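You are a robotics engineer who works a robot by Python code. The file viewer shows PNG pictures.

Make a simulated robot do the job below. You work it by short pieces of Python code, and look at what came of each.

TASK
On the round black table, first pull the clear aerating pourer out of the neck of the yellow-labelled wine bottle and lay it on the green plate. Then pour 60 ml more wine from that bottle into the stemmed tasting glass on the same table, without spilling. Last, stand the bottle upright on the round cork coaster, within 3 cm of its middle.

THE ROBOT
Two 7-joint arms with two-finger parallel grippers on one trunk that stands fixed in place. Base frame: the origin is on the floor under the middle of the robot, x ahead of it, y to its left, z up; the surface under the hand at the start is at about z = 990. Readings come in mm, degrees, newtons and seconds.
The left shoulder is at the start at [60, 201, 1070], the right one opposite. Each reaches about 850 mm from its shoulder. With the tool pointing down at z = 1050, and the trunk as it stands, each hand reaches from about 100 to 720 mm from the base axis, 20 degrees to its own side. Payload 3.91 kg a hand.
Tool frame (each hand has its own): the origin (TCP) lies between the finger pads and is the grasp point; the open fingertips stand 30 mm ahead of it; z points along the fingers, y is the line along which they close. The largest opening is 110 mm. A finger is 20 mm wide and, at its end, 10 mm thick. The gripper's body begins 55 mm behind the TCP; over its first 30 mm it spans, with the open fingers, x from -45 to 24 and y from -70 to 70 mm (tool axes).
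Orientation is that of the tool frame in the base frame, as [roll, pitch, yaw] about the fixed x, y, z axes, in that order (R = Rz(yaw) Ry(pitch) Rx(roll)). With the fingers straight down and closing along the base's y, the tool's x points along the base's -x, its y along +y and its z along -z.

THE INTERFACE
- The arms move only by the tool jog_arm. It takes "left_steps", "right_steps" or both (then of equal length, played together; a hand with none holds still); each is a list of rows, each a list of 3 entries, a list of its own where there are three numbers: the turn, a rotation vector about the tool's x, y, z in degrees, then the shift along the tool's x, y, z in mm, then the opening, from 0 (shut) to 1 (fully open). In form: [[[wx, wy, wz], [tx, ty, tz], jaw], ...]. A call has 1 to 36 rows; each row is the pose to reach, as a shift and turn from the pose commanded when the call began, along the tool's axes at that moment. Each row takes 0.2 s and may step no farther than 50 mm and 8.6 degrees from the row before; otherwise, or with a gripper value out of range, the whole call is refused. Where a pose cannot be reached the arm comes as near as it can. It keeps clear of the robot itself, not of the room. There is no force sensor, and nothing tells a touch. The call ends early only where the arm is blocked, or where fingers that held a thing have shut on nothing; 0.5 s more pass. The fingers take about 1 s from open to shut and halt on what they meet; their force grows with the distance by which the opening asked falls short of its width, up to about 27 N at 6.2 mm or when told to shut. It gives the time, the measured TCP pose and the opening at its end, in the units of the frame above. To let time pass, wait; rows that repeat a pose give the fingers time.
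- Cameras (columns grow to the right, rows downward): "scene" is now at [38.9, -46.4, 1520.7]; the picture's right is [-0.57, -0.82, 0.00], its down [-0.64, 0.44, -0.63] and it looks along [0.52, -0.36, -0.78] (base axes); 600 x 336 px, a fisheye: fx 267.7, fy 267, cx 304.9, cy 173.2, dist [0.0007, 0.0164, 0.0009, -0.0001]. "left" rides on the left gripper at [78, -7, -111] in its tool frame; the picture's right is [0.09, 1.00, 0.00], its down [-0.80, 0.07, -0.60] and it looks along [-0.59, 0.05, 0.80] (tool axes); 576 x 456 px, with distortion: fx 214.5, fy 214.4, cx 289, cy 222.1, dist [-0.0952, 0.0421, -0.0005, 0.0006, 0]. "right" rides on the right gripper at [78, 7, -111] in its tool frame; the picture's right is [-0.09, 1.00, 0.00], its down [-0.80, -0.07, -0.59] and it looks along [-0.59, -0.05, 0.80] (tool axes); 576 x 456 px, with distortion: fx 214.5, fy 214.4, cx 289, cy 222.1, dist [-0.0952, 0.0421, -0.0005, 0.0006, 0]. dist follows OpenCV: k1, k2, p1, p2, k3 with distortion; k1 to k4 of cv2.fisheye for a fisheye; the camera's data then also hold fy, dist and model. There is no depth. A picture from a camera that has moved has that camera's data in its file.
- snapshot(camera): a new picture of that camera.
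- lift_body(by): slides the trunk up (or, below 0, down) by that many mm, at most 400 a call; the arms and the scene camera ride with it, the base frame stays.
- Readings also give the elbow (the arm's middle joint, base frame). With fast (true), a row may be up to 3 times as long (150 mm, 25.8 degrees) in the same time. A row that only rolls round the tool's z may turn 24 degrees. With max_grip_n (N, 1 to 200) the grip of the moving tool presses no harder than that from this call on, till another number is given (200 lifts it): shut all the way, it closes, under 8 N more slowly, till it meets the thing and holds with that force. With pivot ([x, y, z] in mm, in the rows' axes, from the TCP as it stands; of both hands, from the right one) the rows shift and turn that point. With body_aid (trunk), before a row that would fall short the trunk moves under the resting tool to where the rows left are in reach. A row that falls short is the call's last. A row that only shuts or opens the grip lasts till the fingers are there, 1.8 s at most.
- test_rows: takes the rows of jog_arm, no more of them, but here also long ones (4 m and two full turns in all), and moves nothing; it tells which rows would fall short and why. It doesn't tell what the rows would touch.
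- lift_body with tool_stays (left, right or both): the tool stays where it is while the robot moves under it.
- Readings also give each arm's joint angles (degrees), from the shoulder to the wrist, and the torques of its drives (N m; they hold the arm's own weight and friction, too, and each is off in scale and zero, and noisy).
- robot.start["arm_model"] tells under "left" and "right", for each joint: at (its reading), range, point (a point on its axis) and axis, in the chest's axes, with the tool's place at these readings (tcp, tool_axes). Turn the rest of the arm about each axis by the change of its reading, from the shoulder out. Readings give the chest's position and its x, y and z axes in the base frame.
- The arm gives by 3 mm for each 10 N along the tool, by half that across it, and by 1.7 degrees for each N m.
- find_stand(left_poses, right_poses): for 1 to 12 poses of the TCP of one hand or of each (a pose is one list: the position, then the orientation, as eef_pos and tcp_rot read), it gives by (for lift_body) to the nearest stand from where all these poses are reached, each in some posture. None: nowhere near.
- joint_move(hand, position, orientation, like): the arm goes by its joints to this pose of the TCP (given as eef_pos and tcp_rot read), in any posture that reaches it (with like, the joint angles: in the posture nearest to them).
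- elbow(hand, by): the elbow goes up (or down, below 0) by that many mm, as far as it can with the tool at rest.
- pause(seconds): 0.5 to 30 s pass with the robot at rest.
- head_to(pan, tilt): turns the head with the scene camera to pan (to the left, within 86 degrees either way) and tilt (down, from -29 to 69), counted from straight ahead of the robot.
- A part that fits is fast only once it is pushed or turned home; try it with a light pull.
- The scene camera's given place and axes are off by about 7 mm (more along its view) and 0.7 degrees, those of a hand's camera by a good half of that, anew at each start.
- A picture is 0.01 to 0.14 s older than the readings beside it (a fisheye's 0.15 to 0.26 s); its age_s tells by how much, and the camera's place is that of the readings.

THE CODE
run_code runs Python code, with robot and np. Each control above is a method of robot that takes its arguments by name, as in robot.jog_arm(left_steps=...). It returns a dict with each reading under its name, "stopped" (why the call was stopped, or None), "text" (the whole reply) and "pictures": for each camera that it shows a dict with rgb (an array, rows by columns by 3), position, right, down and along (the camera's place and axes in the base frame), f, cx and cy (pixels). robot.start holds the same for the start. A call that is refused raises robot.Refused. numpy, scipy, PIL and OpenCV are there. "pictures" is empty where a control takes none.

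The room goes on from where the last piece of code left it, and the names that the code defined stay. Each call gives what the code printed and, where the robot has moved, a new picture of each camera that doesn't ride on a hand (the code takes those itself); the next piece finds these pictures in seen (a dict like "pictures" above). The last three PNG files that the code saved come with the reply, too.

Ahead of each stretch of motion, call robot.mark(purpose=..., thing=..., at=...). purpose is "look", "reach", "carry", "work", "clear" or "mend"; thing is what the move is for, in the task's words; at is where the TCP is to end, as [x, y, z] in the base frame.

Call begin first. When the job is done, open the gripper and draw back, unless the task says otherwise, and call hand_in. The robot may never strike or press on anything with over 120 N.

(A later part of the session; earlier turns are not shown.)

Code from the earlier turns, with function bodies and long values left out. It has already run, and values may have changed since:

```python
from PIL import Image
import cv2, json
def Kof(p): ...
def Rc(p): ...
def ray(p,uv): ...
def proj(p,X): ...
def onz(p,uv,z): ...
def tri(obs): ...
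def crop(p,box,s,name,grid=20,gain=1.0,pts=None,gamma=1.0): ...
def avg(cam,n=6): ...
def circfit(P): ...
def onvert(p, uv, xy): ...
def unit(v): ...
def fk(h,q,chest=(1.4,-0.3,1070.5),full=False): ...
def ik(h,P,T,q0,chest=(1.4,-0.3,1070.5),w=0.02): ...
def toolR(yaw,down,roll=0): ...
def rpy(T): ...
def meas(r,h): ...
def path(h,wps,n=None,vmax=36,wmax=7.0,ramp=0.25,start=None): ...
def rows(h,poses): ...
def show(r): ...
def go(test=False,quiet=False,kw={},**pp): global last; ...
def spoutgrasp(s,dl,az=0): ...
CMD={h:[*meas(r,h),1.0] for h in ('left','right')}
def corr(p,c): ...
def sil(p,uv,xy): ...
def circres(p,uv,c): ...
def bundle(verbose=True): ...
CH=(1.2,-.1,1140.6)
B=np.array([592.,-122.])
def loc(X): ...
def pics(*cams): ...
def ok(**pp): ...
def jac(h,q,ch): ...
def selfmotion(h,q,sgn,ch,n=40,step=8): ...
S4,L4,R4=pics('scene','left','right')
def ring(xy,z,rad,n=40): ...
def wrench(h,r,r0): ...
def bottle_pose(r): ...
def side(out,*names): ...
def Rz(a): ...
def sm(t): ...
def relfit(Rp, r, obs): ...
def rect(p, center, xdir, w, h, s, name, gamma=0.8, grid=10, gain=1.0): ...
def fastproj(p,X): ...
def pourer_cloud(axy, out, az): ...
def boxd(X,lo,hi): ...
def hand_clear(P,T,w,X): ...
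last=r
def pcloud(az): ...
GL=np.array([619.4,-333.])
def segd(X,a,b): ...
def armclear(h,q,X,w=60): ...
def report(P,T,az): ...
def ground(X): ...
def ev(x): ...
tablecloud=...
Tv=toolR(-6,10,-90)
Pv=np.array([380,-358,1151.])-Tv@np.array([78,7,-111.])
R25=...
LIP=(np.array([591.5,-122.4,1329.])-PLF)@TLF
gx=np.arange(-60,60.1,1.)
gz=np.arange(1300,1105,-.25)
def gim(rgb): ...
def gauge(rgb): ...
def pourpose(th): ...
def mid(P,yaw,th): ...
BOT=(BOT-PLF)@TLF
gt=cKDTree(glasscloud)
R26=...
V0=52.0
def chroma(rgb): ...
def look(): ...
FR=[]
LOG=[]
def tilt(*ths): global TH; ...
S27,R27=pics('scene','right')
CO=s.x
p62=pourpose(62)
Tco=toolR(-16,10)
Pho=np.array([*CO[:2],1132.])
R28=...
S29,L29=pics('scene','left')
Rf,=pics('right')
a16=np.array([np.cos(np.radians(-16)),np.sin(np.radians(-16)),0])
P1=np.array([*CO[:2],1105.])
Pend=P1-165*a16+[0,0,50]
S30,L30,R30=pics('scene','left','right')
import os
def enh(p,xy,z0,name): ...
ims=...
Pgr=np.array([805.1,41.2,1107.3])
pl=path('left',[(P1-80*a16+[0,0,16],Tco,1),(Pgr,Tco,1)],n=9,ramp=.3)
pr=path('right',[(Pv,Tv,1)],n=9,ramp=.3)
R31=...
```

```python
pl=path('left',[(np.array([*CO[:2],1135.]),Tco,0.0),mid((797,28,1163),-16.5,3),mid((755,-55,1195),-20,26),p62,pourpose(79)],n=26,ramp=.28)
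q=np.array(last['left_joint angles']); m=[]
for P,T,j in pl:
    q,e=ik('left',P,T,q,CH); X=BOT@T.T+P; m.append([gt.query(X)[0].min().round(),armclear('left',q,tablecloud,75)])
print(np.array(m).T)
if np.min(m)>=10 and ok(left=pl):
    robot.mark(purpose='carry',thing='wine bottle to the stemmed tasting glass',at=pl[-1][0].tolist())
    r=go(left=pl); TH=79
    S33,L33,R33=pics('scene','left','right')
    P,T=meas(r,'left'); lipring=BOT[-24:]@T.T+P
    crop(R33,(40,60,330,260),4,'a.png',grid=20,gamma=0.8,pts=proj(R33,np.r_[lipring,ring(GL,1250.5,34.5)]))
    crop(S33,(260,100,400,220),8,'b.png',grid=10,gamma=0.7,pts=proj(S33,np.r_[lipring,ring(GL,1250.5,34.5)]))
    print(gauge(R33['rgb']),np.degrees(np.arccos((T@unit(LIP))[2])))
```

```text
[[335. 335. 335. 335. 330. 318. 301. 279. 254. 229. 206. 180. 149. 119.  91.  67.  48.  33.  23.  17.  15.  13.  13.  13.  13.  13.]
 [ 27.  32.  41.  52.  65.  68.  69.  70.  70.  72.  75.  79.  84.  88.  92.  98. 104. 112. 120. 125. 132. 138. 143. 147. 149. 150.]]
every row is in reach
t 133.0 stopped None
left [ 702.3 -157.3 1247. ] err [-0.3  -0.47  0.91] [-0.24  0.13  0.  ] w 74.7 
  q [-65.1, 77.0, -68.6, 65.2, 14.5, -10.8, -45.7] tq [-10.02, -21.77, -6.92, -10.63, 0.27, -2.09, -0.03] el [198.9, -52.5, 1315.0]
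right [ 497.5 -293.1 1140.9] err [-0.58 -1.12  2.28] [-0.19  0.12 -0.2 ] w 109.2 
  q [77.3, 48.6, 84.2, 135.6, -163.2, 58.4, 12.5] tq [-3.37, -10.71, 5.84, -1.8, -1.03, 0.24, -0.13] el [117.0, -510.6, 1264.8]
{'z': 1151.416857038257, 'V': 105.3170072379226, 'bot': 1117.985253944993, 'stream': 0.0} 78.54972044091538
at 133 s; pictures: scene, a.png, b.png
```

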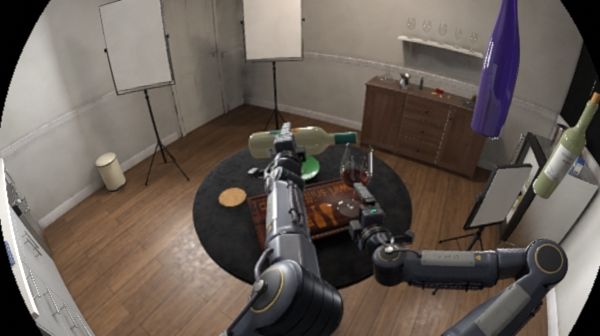

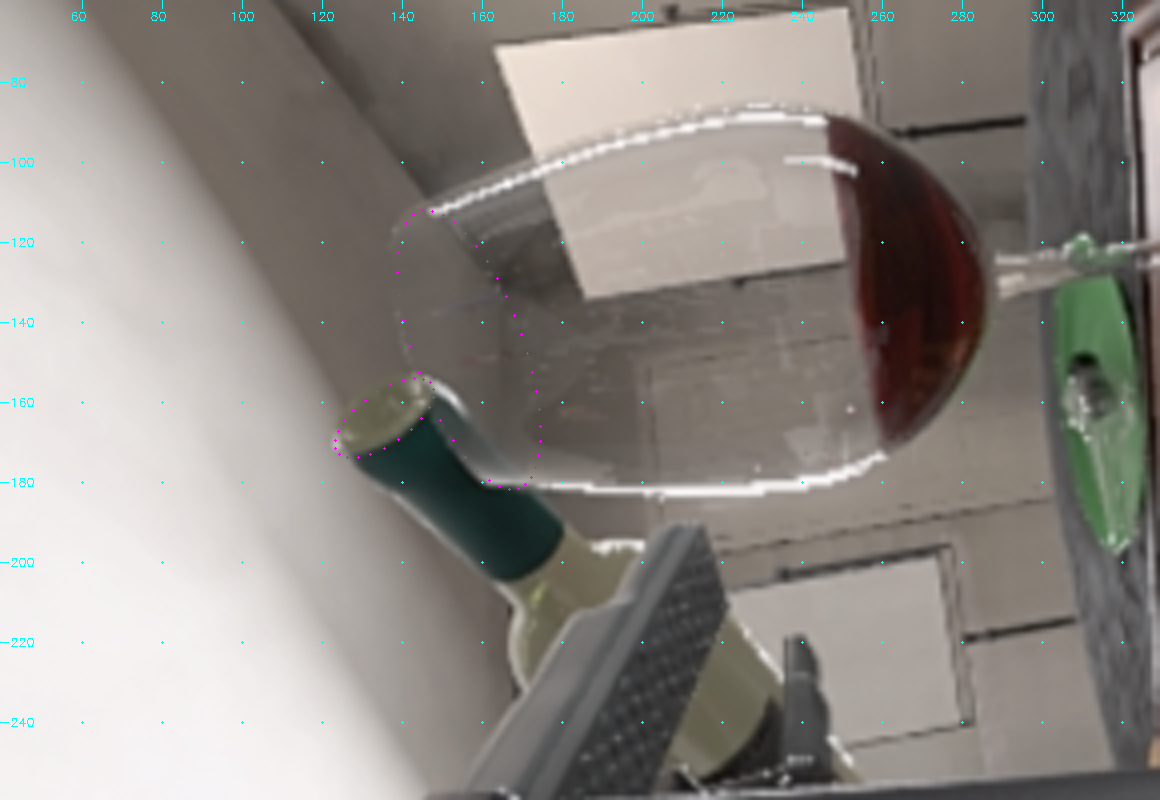

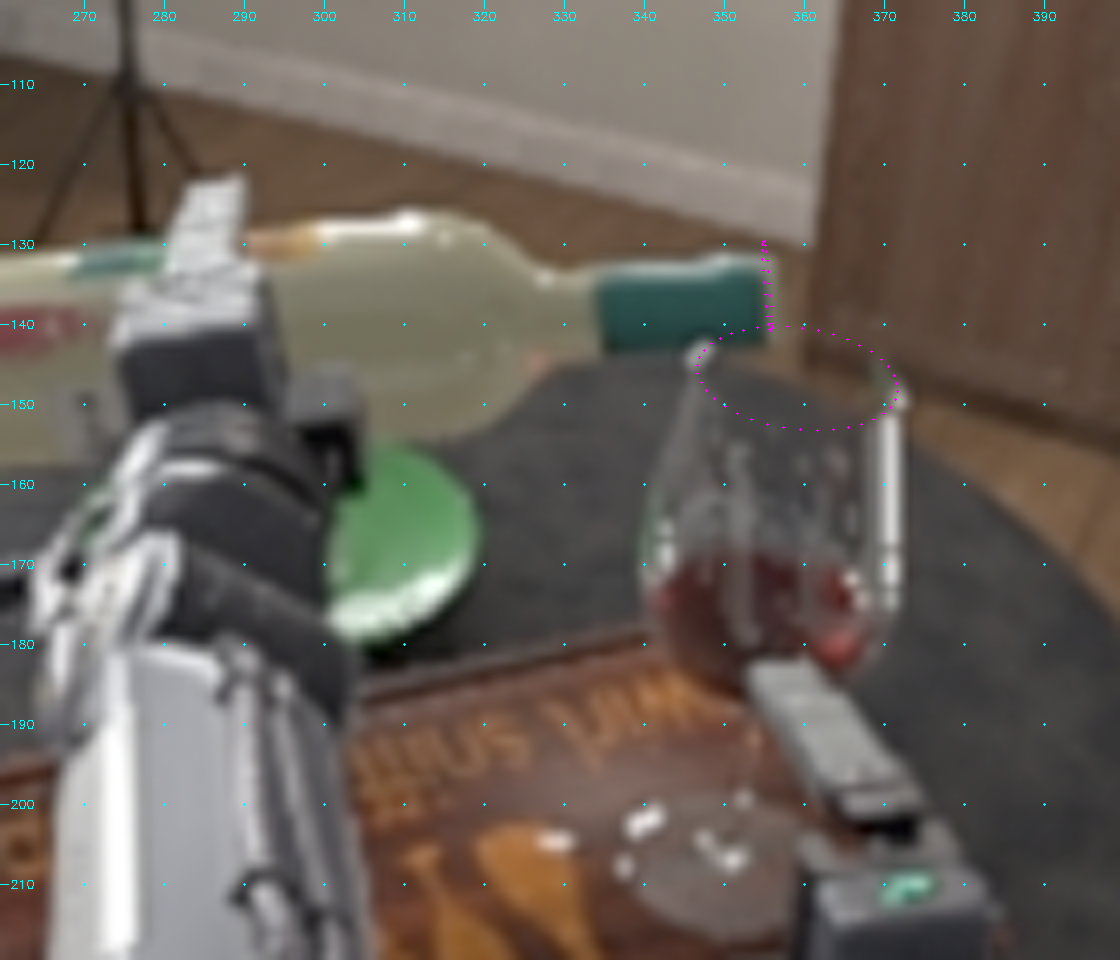

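```python
CH0=chroma(R33['rgb']); FR=[];LOG=[]
robot.mark(purpose='work',thing='pour the last 6 ml of wine into the stemmed tasting glass',at=pourpose(83)[0].tolist())
OFF=np.array([1.5,-1.5,1.])
try:
    g=tilt(79.5,80.4,81.2,81.7,81.9); flow=0
    while TH<85 and len(LOG)<25:
        running=g['s']>0.13
        if running: flow+=g['t']-LOG[-2]['t'] if len(LOG)>1 else .3
        if g['dV']+(3.3 if running else 1.0)>=66.5 or flow>=1.3: break
        g=tilt(TH+(0.0 if running else 0.25))
finally:
    tilt(TH-3,TH-6,TH-7)
r=robot.pause(seconds=4); last=r
R34,=pics('right'); g=gauge(R34['rgb']); print(g,g['V']-V0)
Image.fromarray(np.hstack([cv2.resize(np.clip(gim(f)*1.3,0,255).astype(np.uint8),(180,290)) for f in FR[-8:]])).save('c.png')
q=dict(R25); q['rgb']=R33['rgb']; rect(q,[*GL,1138],None,100,60,6,'a.png',0.8); q['rgb']=R34['rgb']; rect(q,[*GL,1138],None,100,60,6,'b.png',0.8); side('a.png','a.png','b.png')
```

```text
t 134.5 th 81.9 (81.6) dV 52.4 s 0.009 [-0.1 -0.6  0.9]
t 135.0 th 82.2 (82.1) dV 52.3 s 0.013 [ 0.5 -0.7  0.9]
t 135.5 th 82.4 (81.9) dV 62.4 s 0.010 [ 1.3 -0.1  1. ]
t 136.1 th 82.7 (82.5) dV 62.0 s 0.032 [ 1.1 -0.1  0.5]
t 136.7 th 82.9 (82.4) dV 64.5 s 0.056 [-0.8  0.3  1.2]
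t 137.1 th 83.2 (83.0) dV 64.4 s 0.071 [-0.4 -0.3  1.5]
t 137.7 th 83.4 (83.0) dV 64.6 s 0.217 [-0.2  0.6  1.5]
t 138.8 th 76.4 (76.3) dV 71.7 s 0.010 [-0.2 -1.5  1.1]
{'z': 1152.9038693662362, 'V': 113.3232913058401, 'bot': 1117.97097851336, 'stream': 0.0} 61.3232913058401
at 143 s; pictures: scene, c.png, a.png
```

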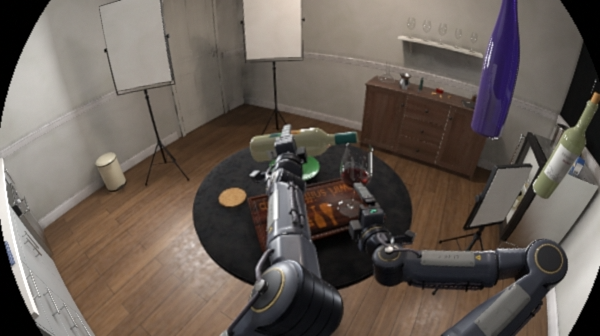

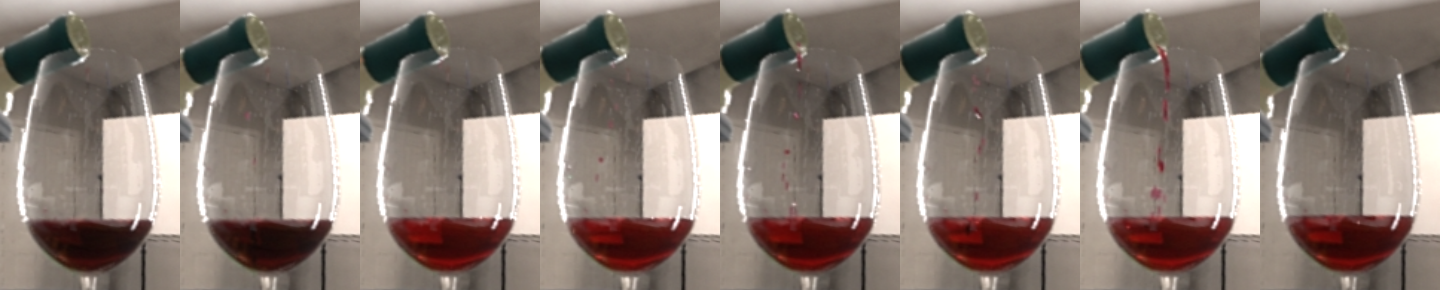

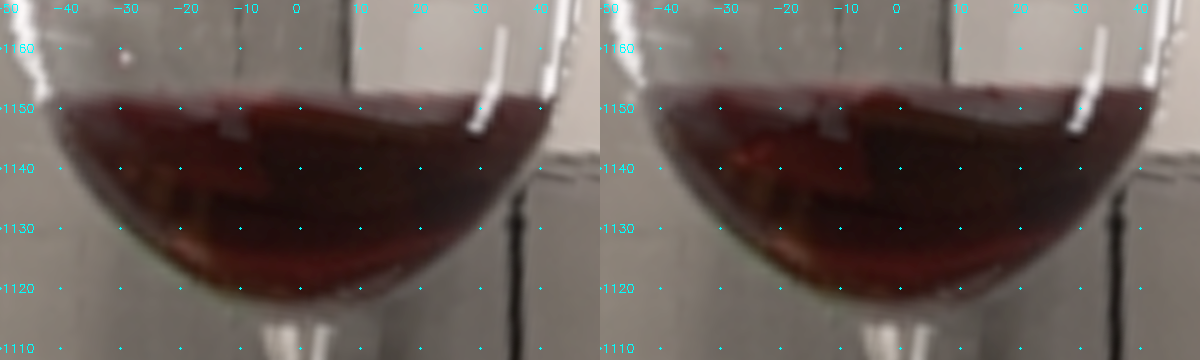

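```python
pl=path('left',[p62,mid((755,-55,1195),-20,26),mid((798,30,1160),-16.5,3),(Pho,Tco,0.0),(np.array([*CO[:2],1108.]),Tco,0.0)],n=24,ramp=.28)+[[np.array([*CO[:2],z]),Tco,0.0] for z in (1105.5,1103.5,1102)]
mn=min(gt.query(BOT@T.T+P)[0].min() for P,T,j in pl); print(mn)
if mn>=10 and ok(left=pl):
    robot.mark(purpose='carry',thing='wine bottle onto the round cork coaster',at=[float(CO[0]),float(CO[1]),1107])
    r=go(left=pl)
    S35,R35=pics('scene','right'); print(gauge(R35['rgb'])['V']-V0)
    crop(S35,(190,90,330,230),7,'a.png',grid=20,gamma=0.7)
    crop(R25,(310,20,440,200),4,'b.png',grid=0,gamma=0.7);crop(R35,(310,20,440,200),4,'c.png',grid=0,gamma=0.7);side('b.png','b.png','c.png')
```

```text
12.473585535672337
every row is in reach
t 148.3 stopped None
left [ 805.3   41.4 1107.3] err [0.18 0.36 5.3 ] [ 0.22 -0.17 -0.12] w 74.7 
  q [-12.3, 63.7, -4.3, 61.8, -7.0, -21.1, -10.3] tq [-10.22, -16.89, 0.77, -8.08, 0.01, -0.92, 0.11] el [357.0, 193.8, 1303.2]
right [ 496.2 -293.  1139.4] err [-1.88 -1.02  0.78] [-0.19  0.12 -0.2 ] w 109.2 
  q [77.5, 48.7, 84.2, 135.6, -163.4, 58.2, 12.6] tq [-3.67, -10.2, 5.25, -2.05, -1.07, 0.24, -0.19] el [116.1, -510.5, 1266.8]
61.45264466281925
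at 148 s; pictures: scene, a.png, b.png
```

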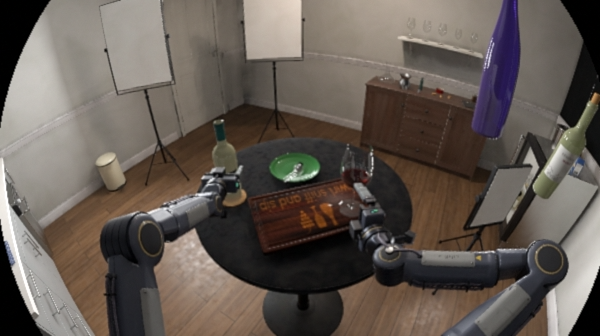

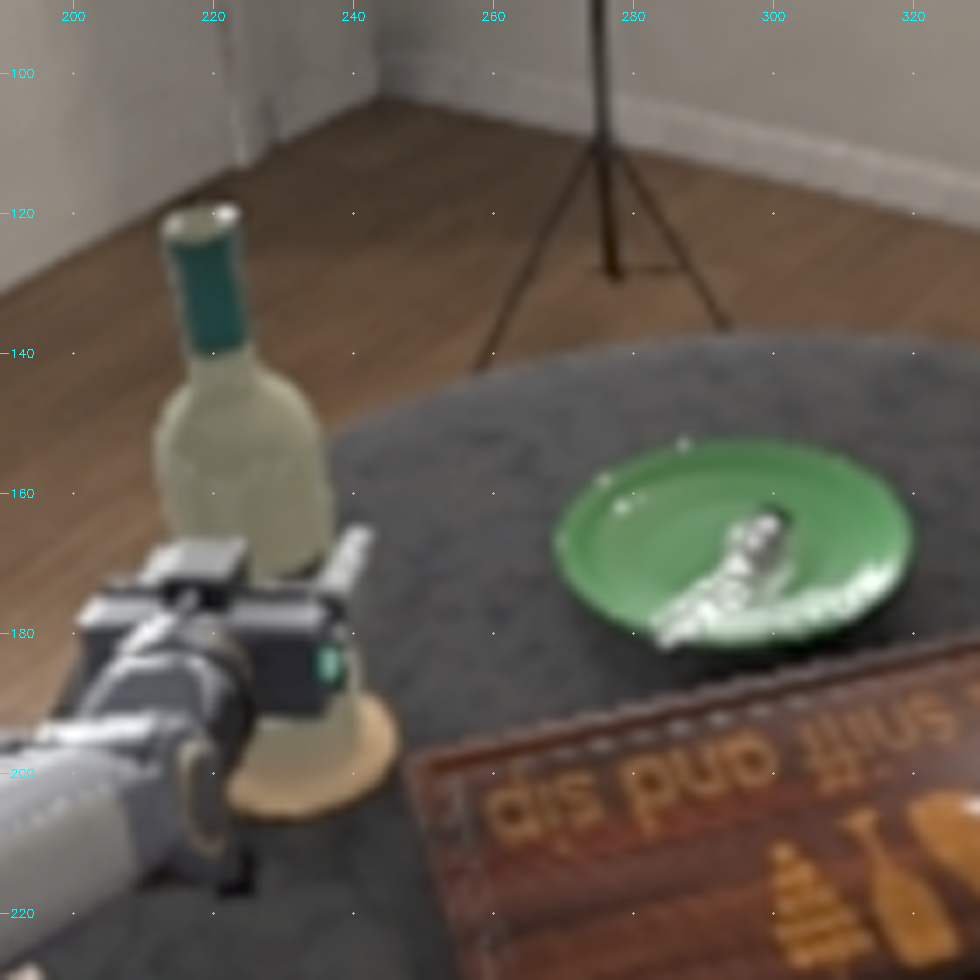

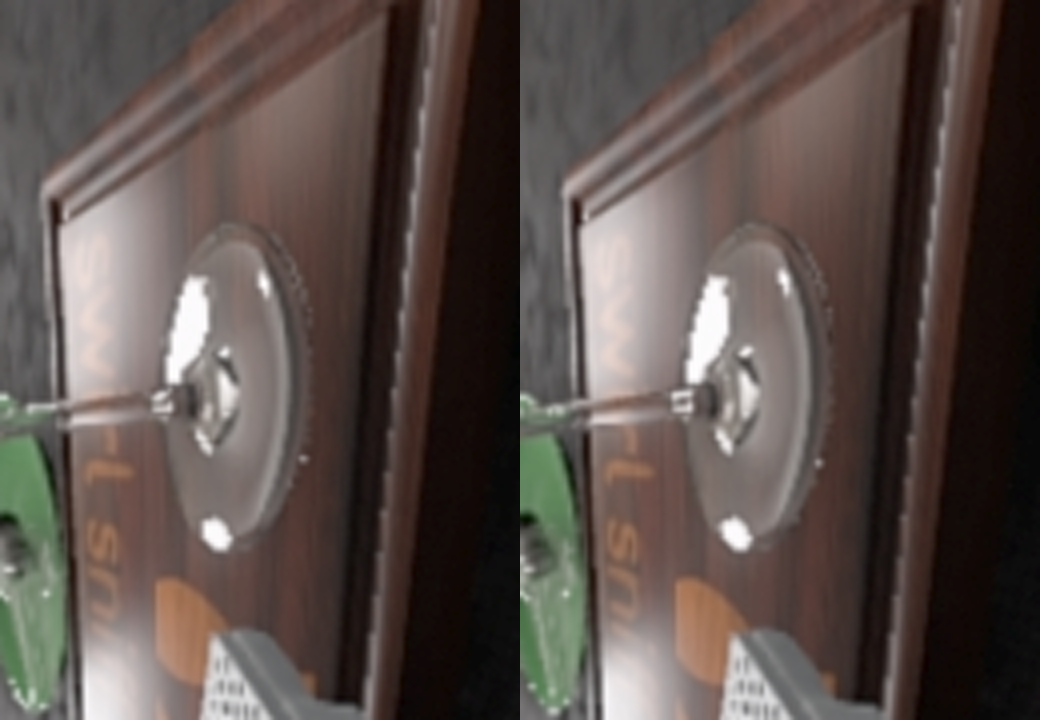

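```python
robot.mark(purpose='clear',thing='wine bottle on the round cork coaster',at=Pend.tolist())
r=go(left=[[CMD['left'][0],Tco,1.0]],quiet=True)
pl=path('left',[(P1-80*a16+[0,0,18],Tco,1),(Pend+[-15,25,0],Tco,1)],n=8,ramp=.3)
pr=path('right',[(Pv+[-45,10,45],toolR(-6,18,-90),1)],n=8,ramp=.3)
if r['left_width']>105:
    if ok(left=pl,right=pr): r=go(left=pl,right=pr)
    elif ok(left=pl): r=go(left=pl)
S36,L36=pics('scene','left')
crop(S36,(180,100,420,270),5,'a.png',grid=0,gamma=0.7,pts=proj(S36,ring(CO,1291.5,14.5,16)))
crop(L36,(0,0,576,300),2,'b.png',grid=50,gamma=0.8,pts=proj(L36,ring(CO,1110,37.3)))
```

```text
every row is in reach
t 152.0 stopped None
left [ 631.4  111.6 1156.1] err [-0.11  0.08  1.1 ] [ 0.12  0.28 -0.2 ] w 109.8 
  q [-11.8, 33.2, -5.6, 108.4, -9.0, -37.0, -11.0] tq [-6.98, -11.02, 0.83, -6.54, 0.08, -0.83, 0.04] el [245.0, 262.2, 1419.1]
right [ 452.3 -282.9 1184.8] err [-0.78 -0.92  1.18] [ 0.01  0.1  -0.2 ] w 109.2 
  q [95.3, 31.9, 108.2, 138.3, -135.1, 47.5, 8.9] tq [-2.55, -7.25, 4.65, -3.98, -0.94, 0.21, -0.13] el [44.1, -466.6, 1347.8]
at 152 s; pictures: scene, a.png, b.png
```

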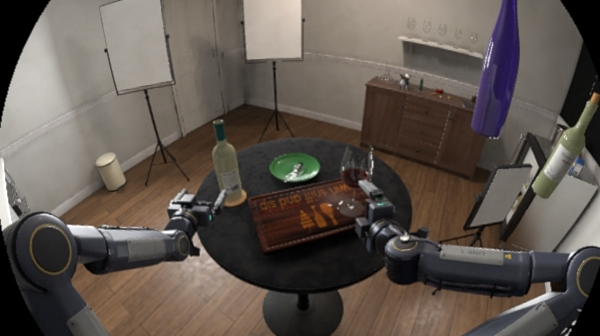

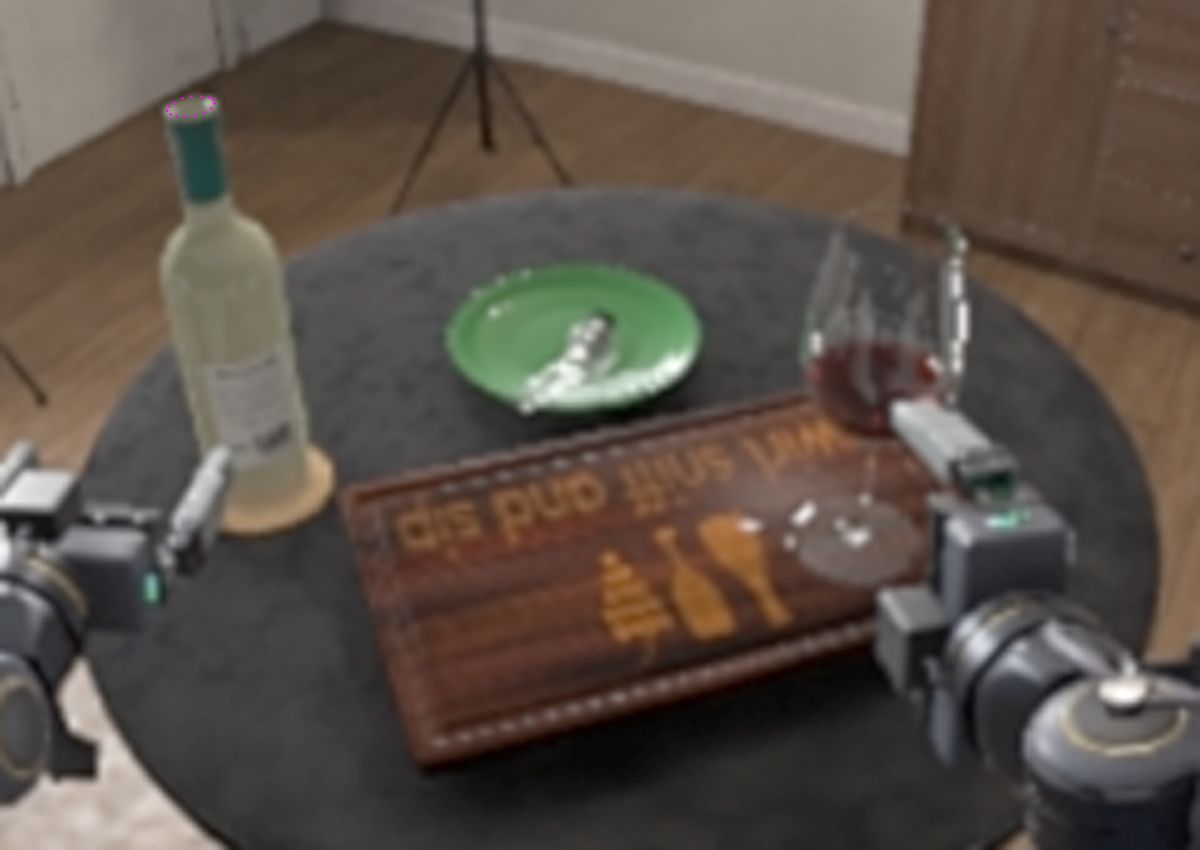

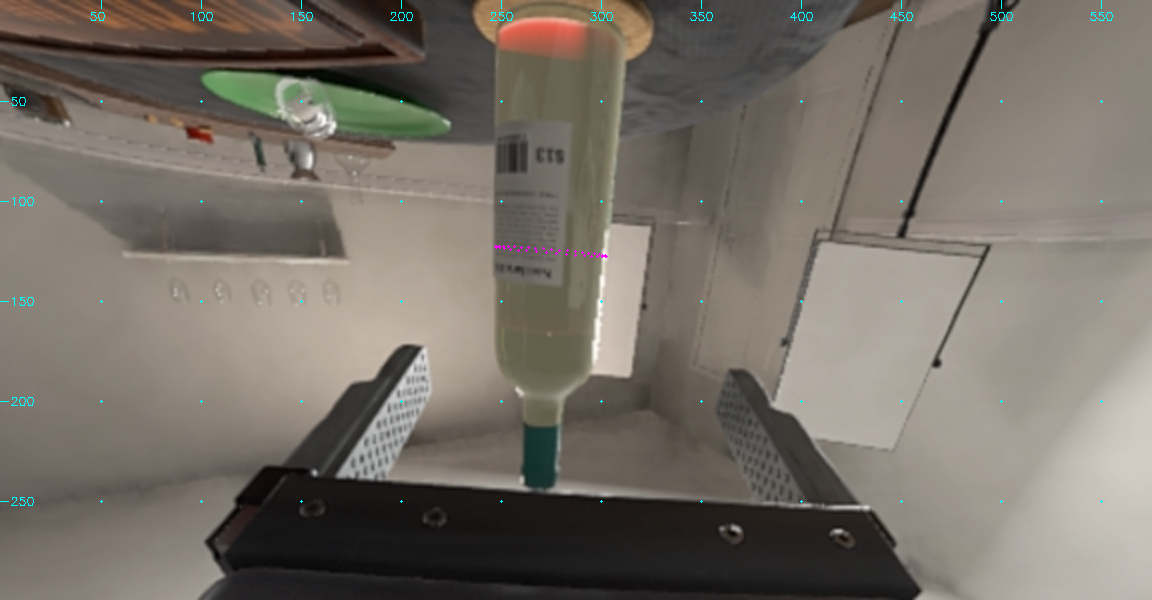

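```python
X=onz(S36,(329.5,204),1024); print(X,proj(R35,X))
R36,=pics('right')
def top(p,c,w=90,s=4):
    a,b=np.meshgrid((np.arange(w*s)-w*s/2)/s,(np.arange(w*s)-w*s/2)/s)
    U=fastproj(p,np.c_[c[0]-b.ravel(),c[1]-a.ravel(),np.full(a.size,1024.)]).reshape(a.shape+(2,)).astype(np.float32)
    return (255*(cv2.remap(p['rgb'],U[...,0],U[...,1],cv2.INTER_CUBIC)/255.)**.75).astype(np.uint8)
Image.fromarray(np.vstack([np.hstack([top(p,X) for p in (R31,R33,R35)]),np.hstack([top(p,X) for p in (S30,S33,S36)]),np.hstack([top(p,X) for p in (R30,R36,R36)])])).save('a.png')
```

```text
[ 650.49 -270.53 1024.  ] [353.52 167.22]
at 152 s; pictures: a.png
```

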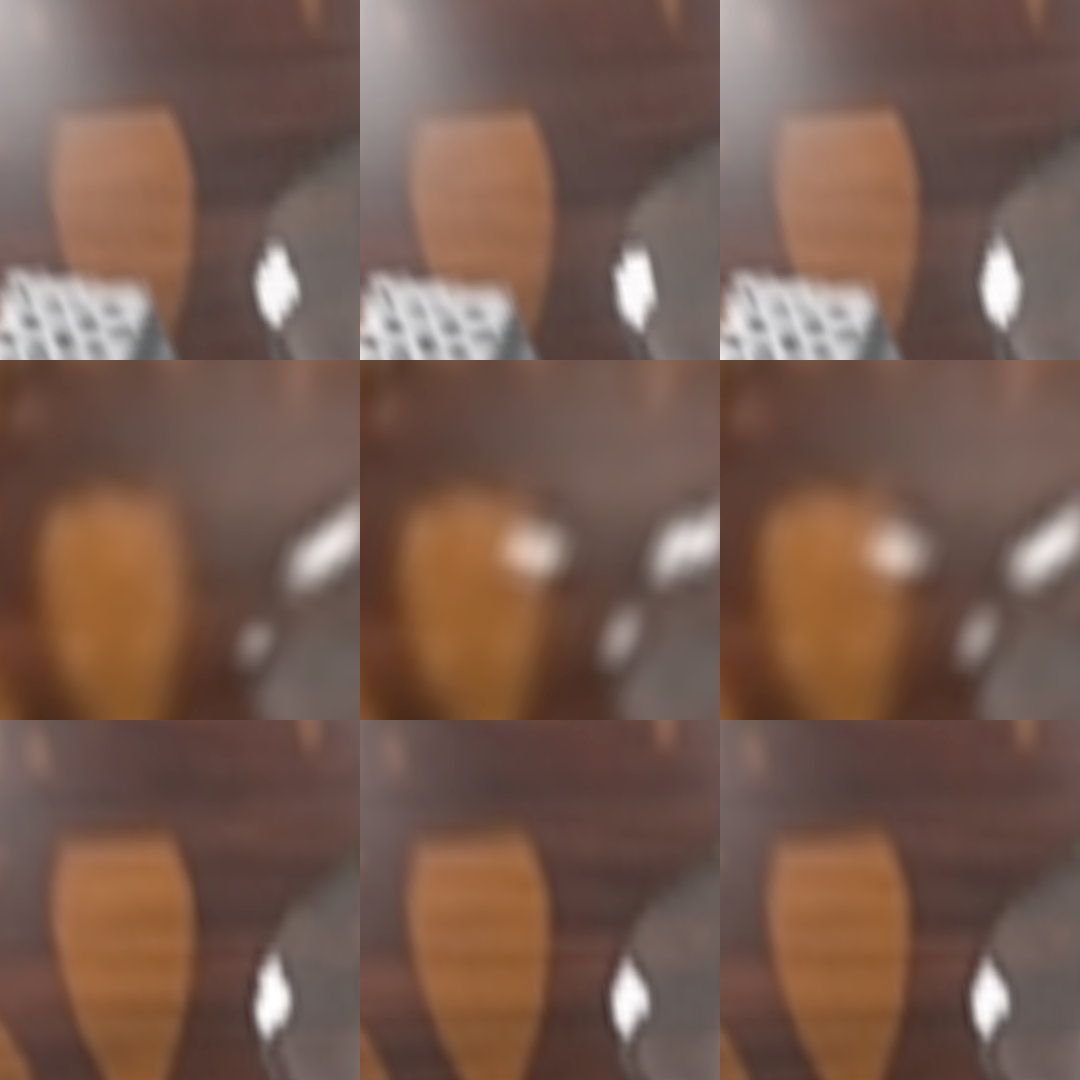

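Request:
hand_in()

```text
Handed in.
```

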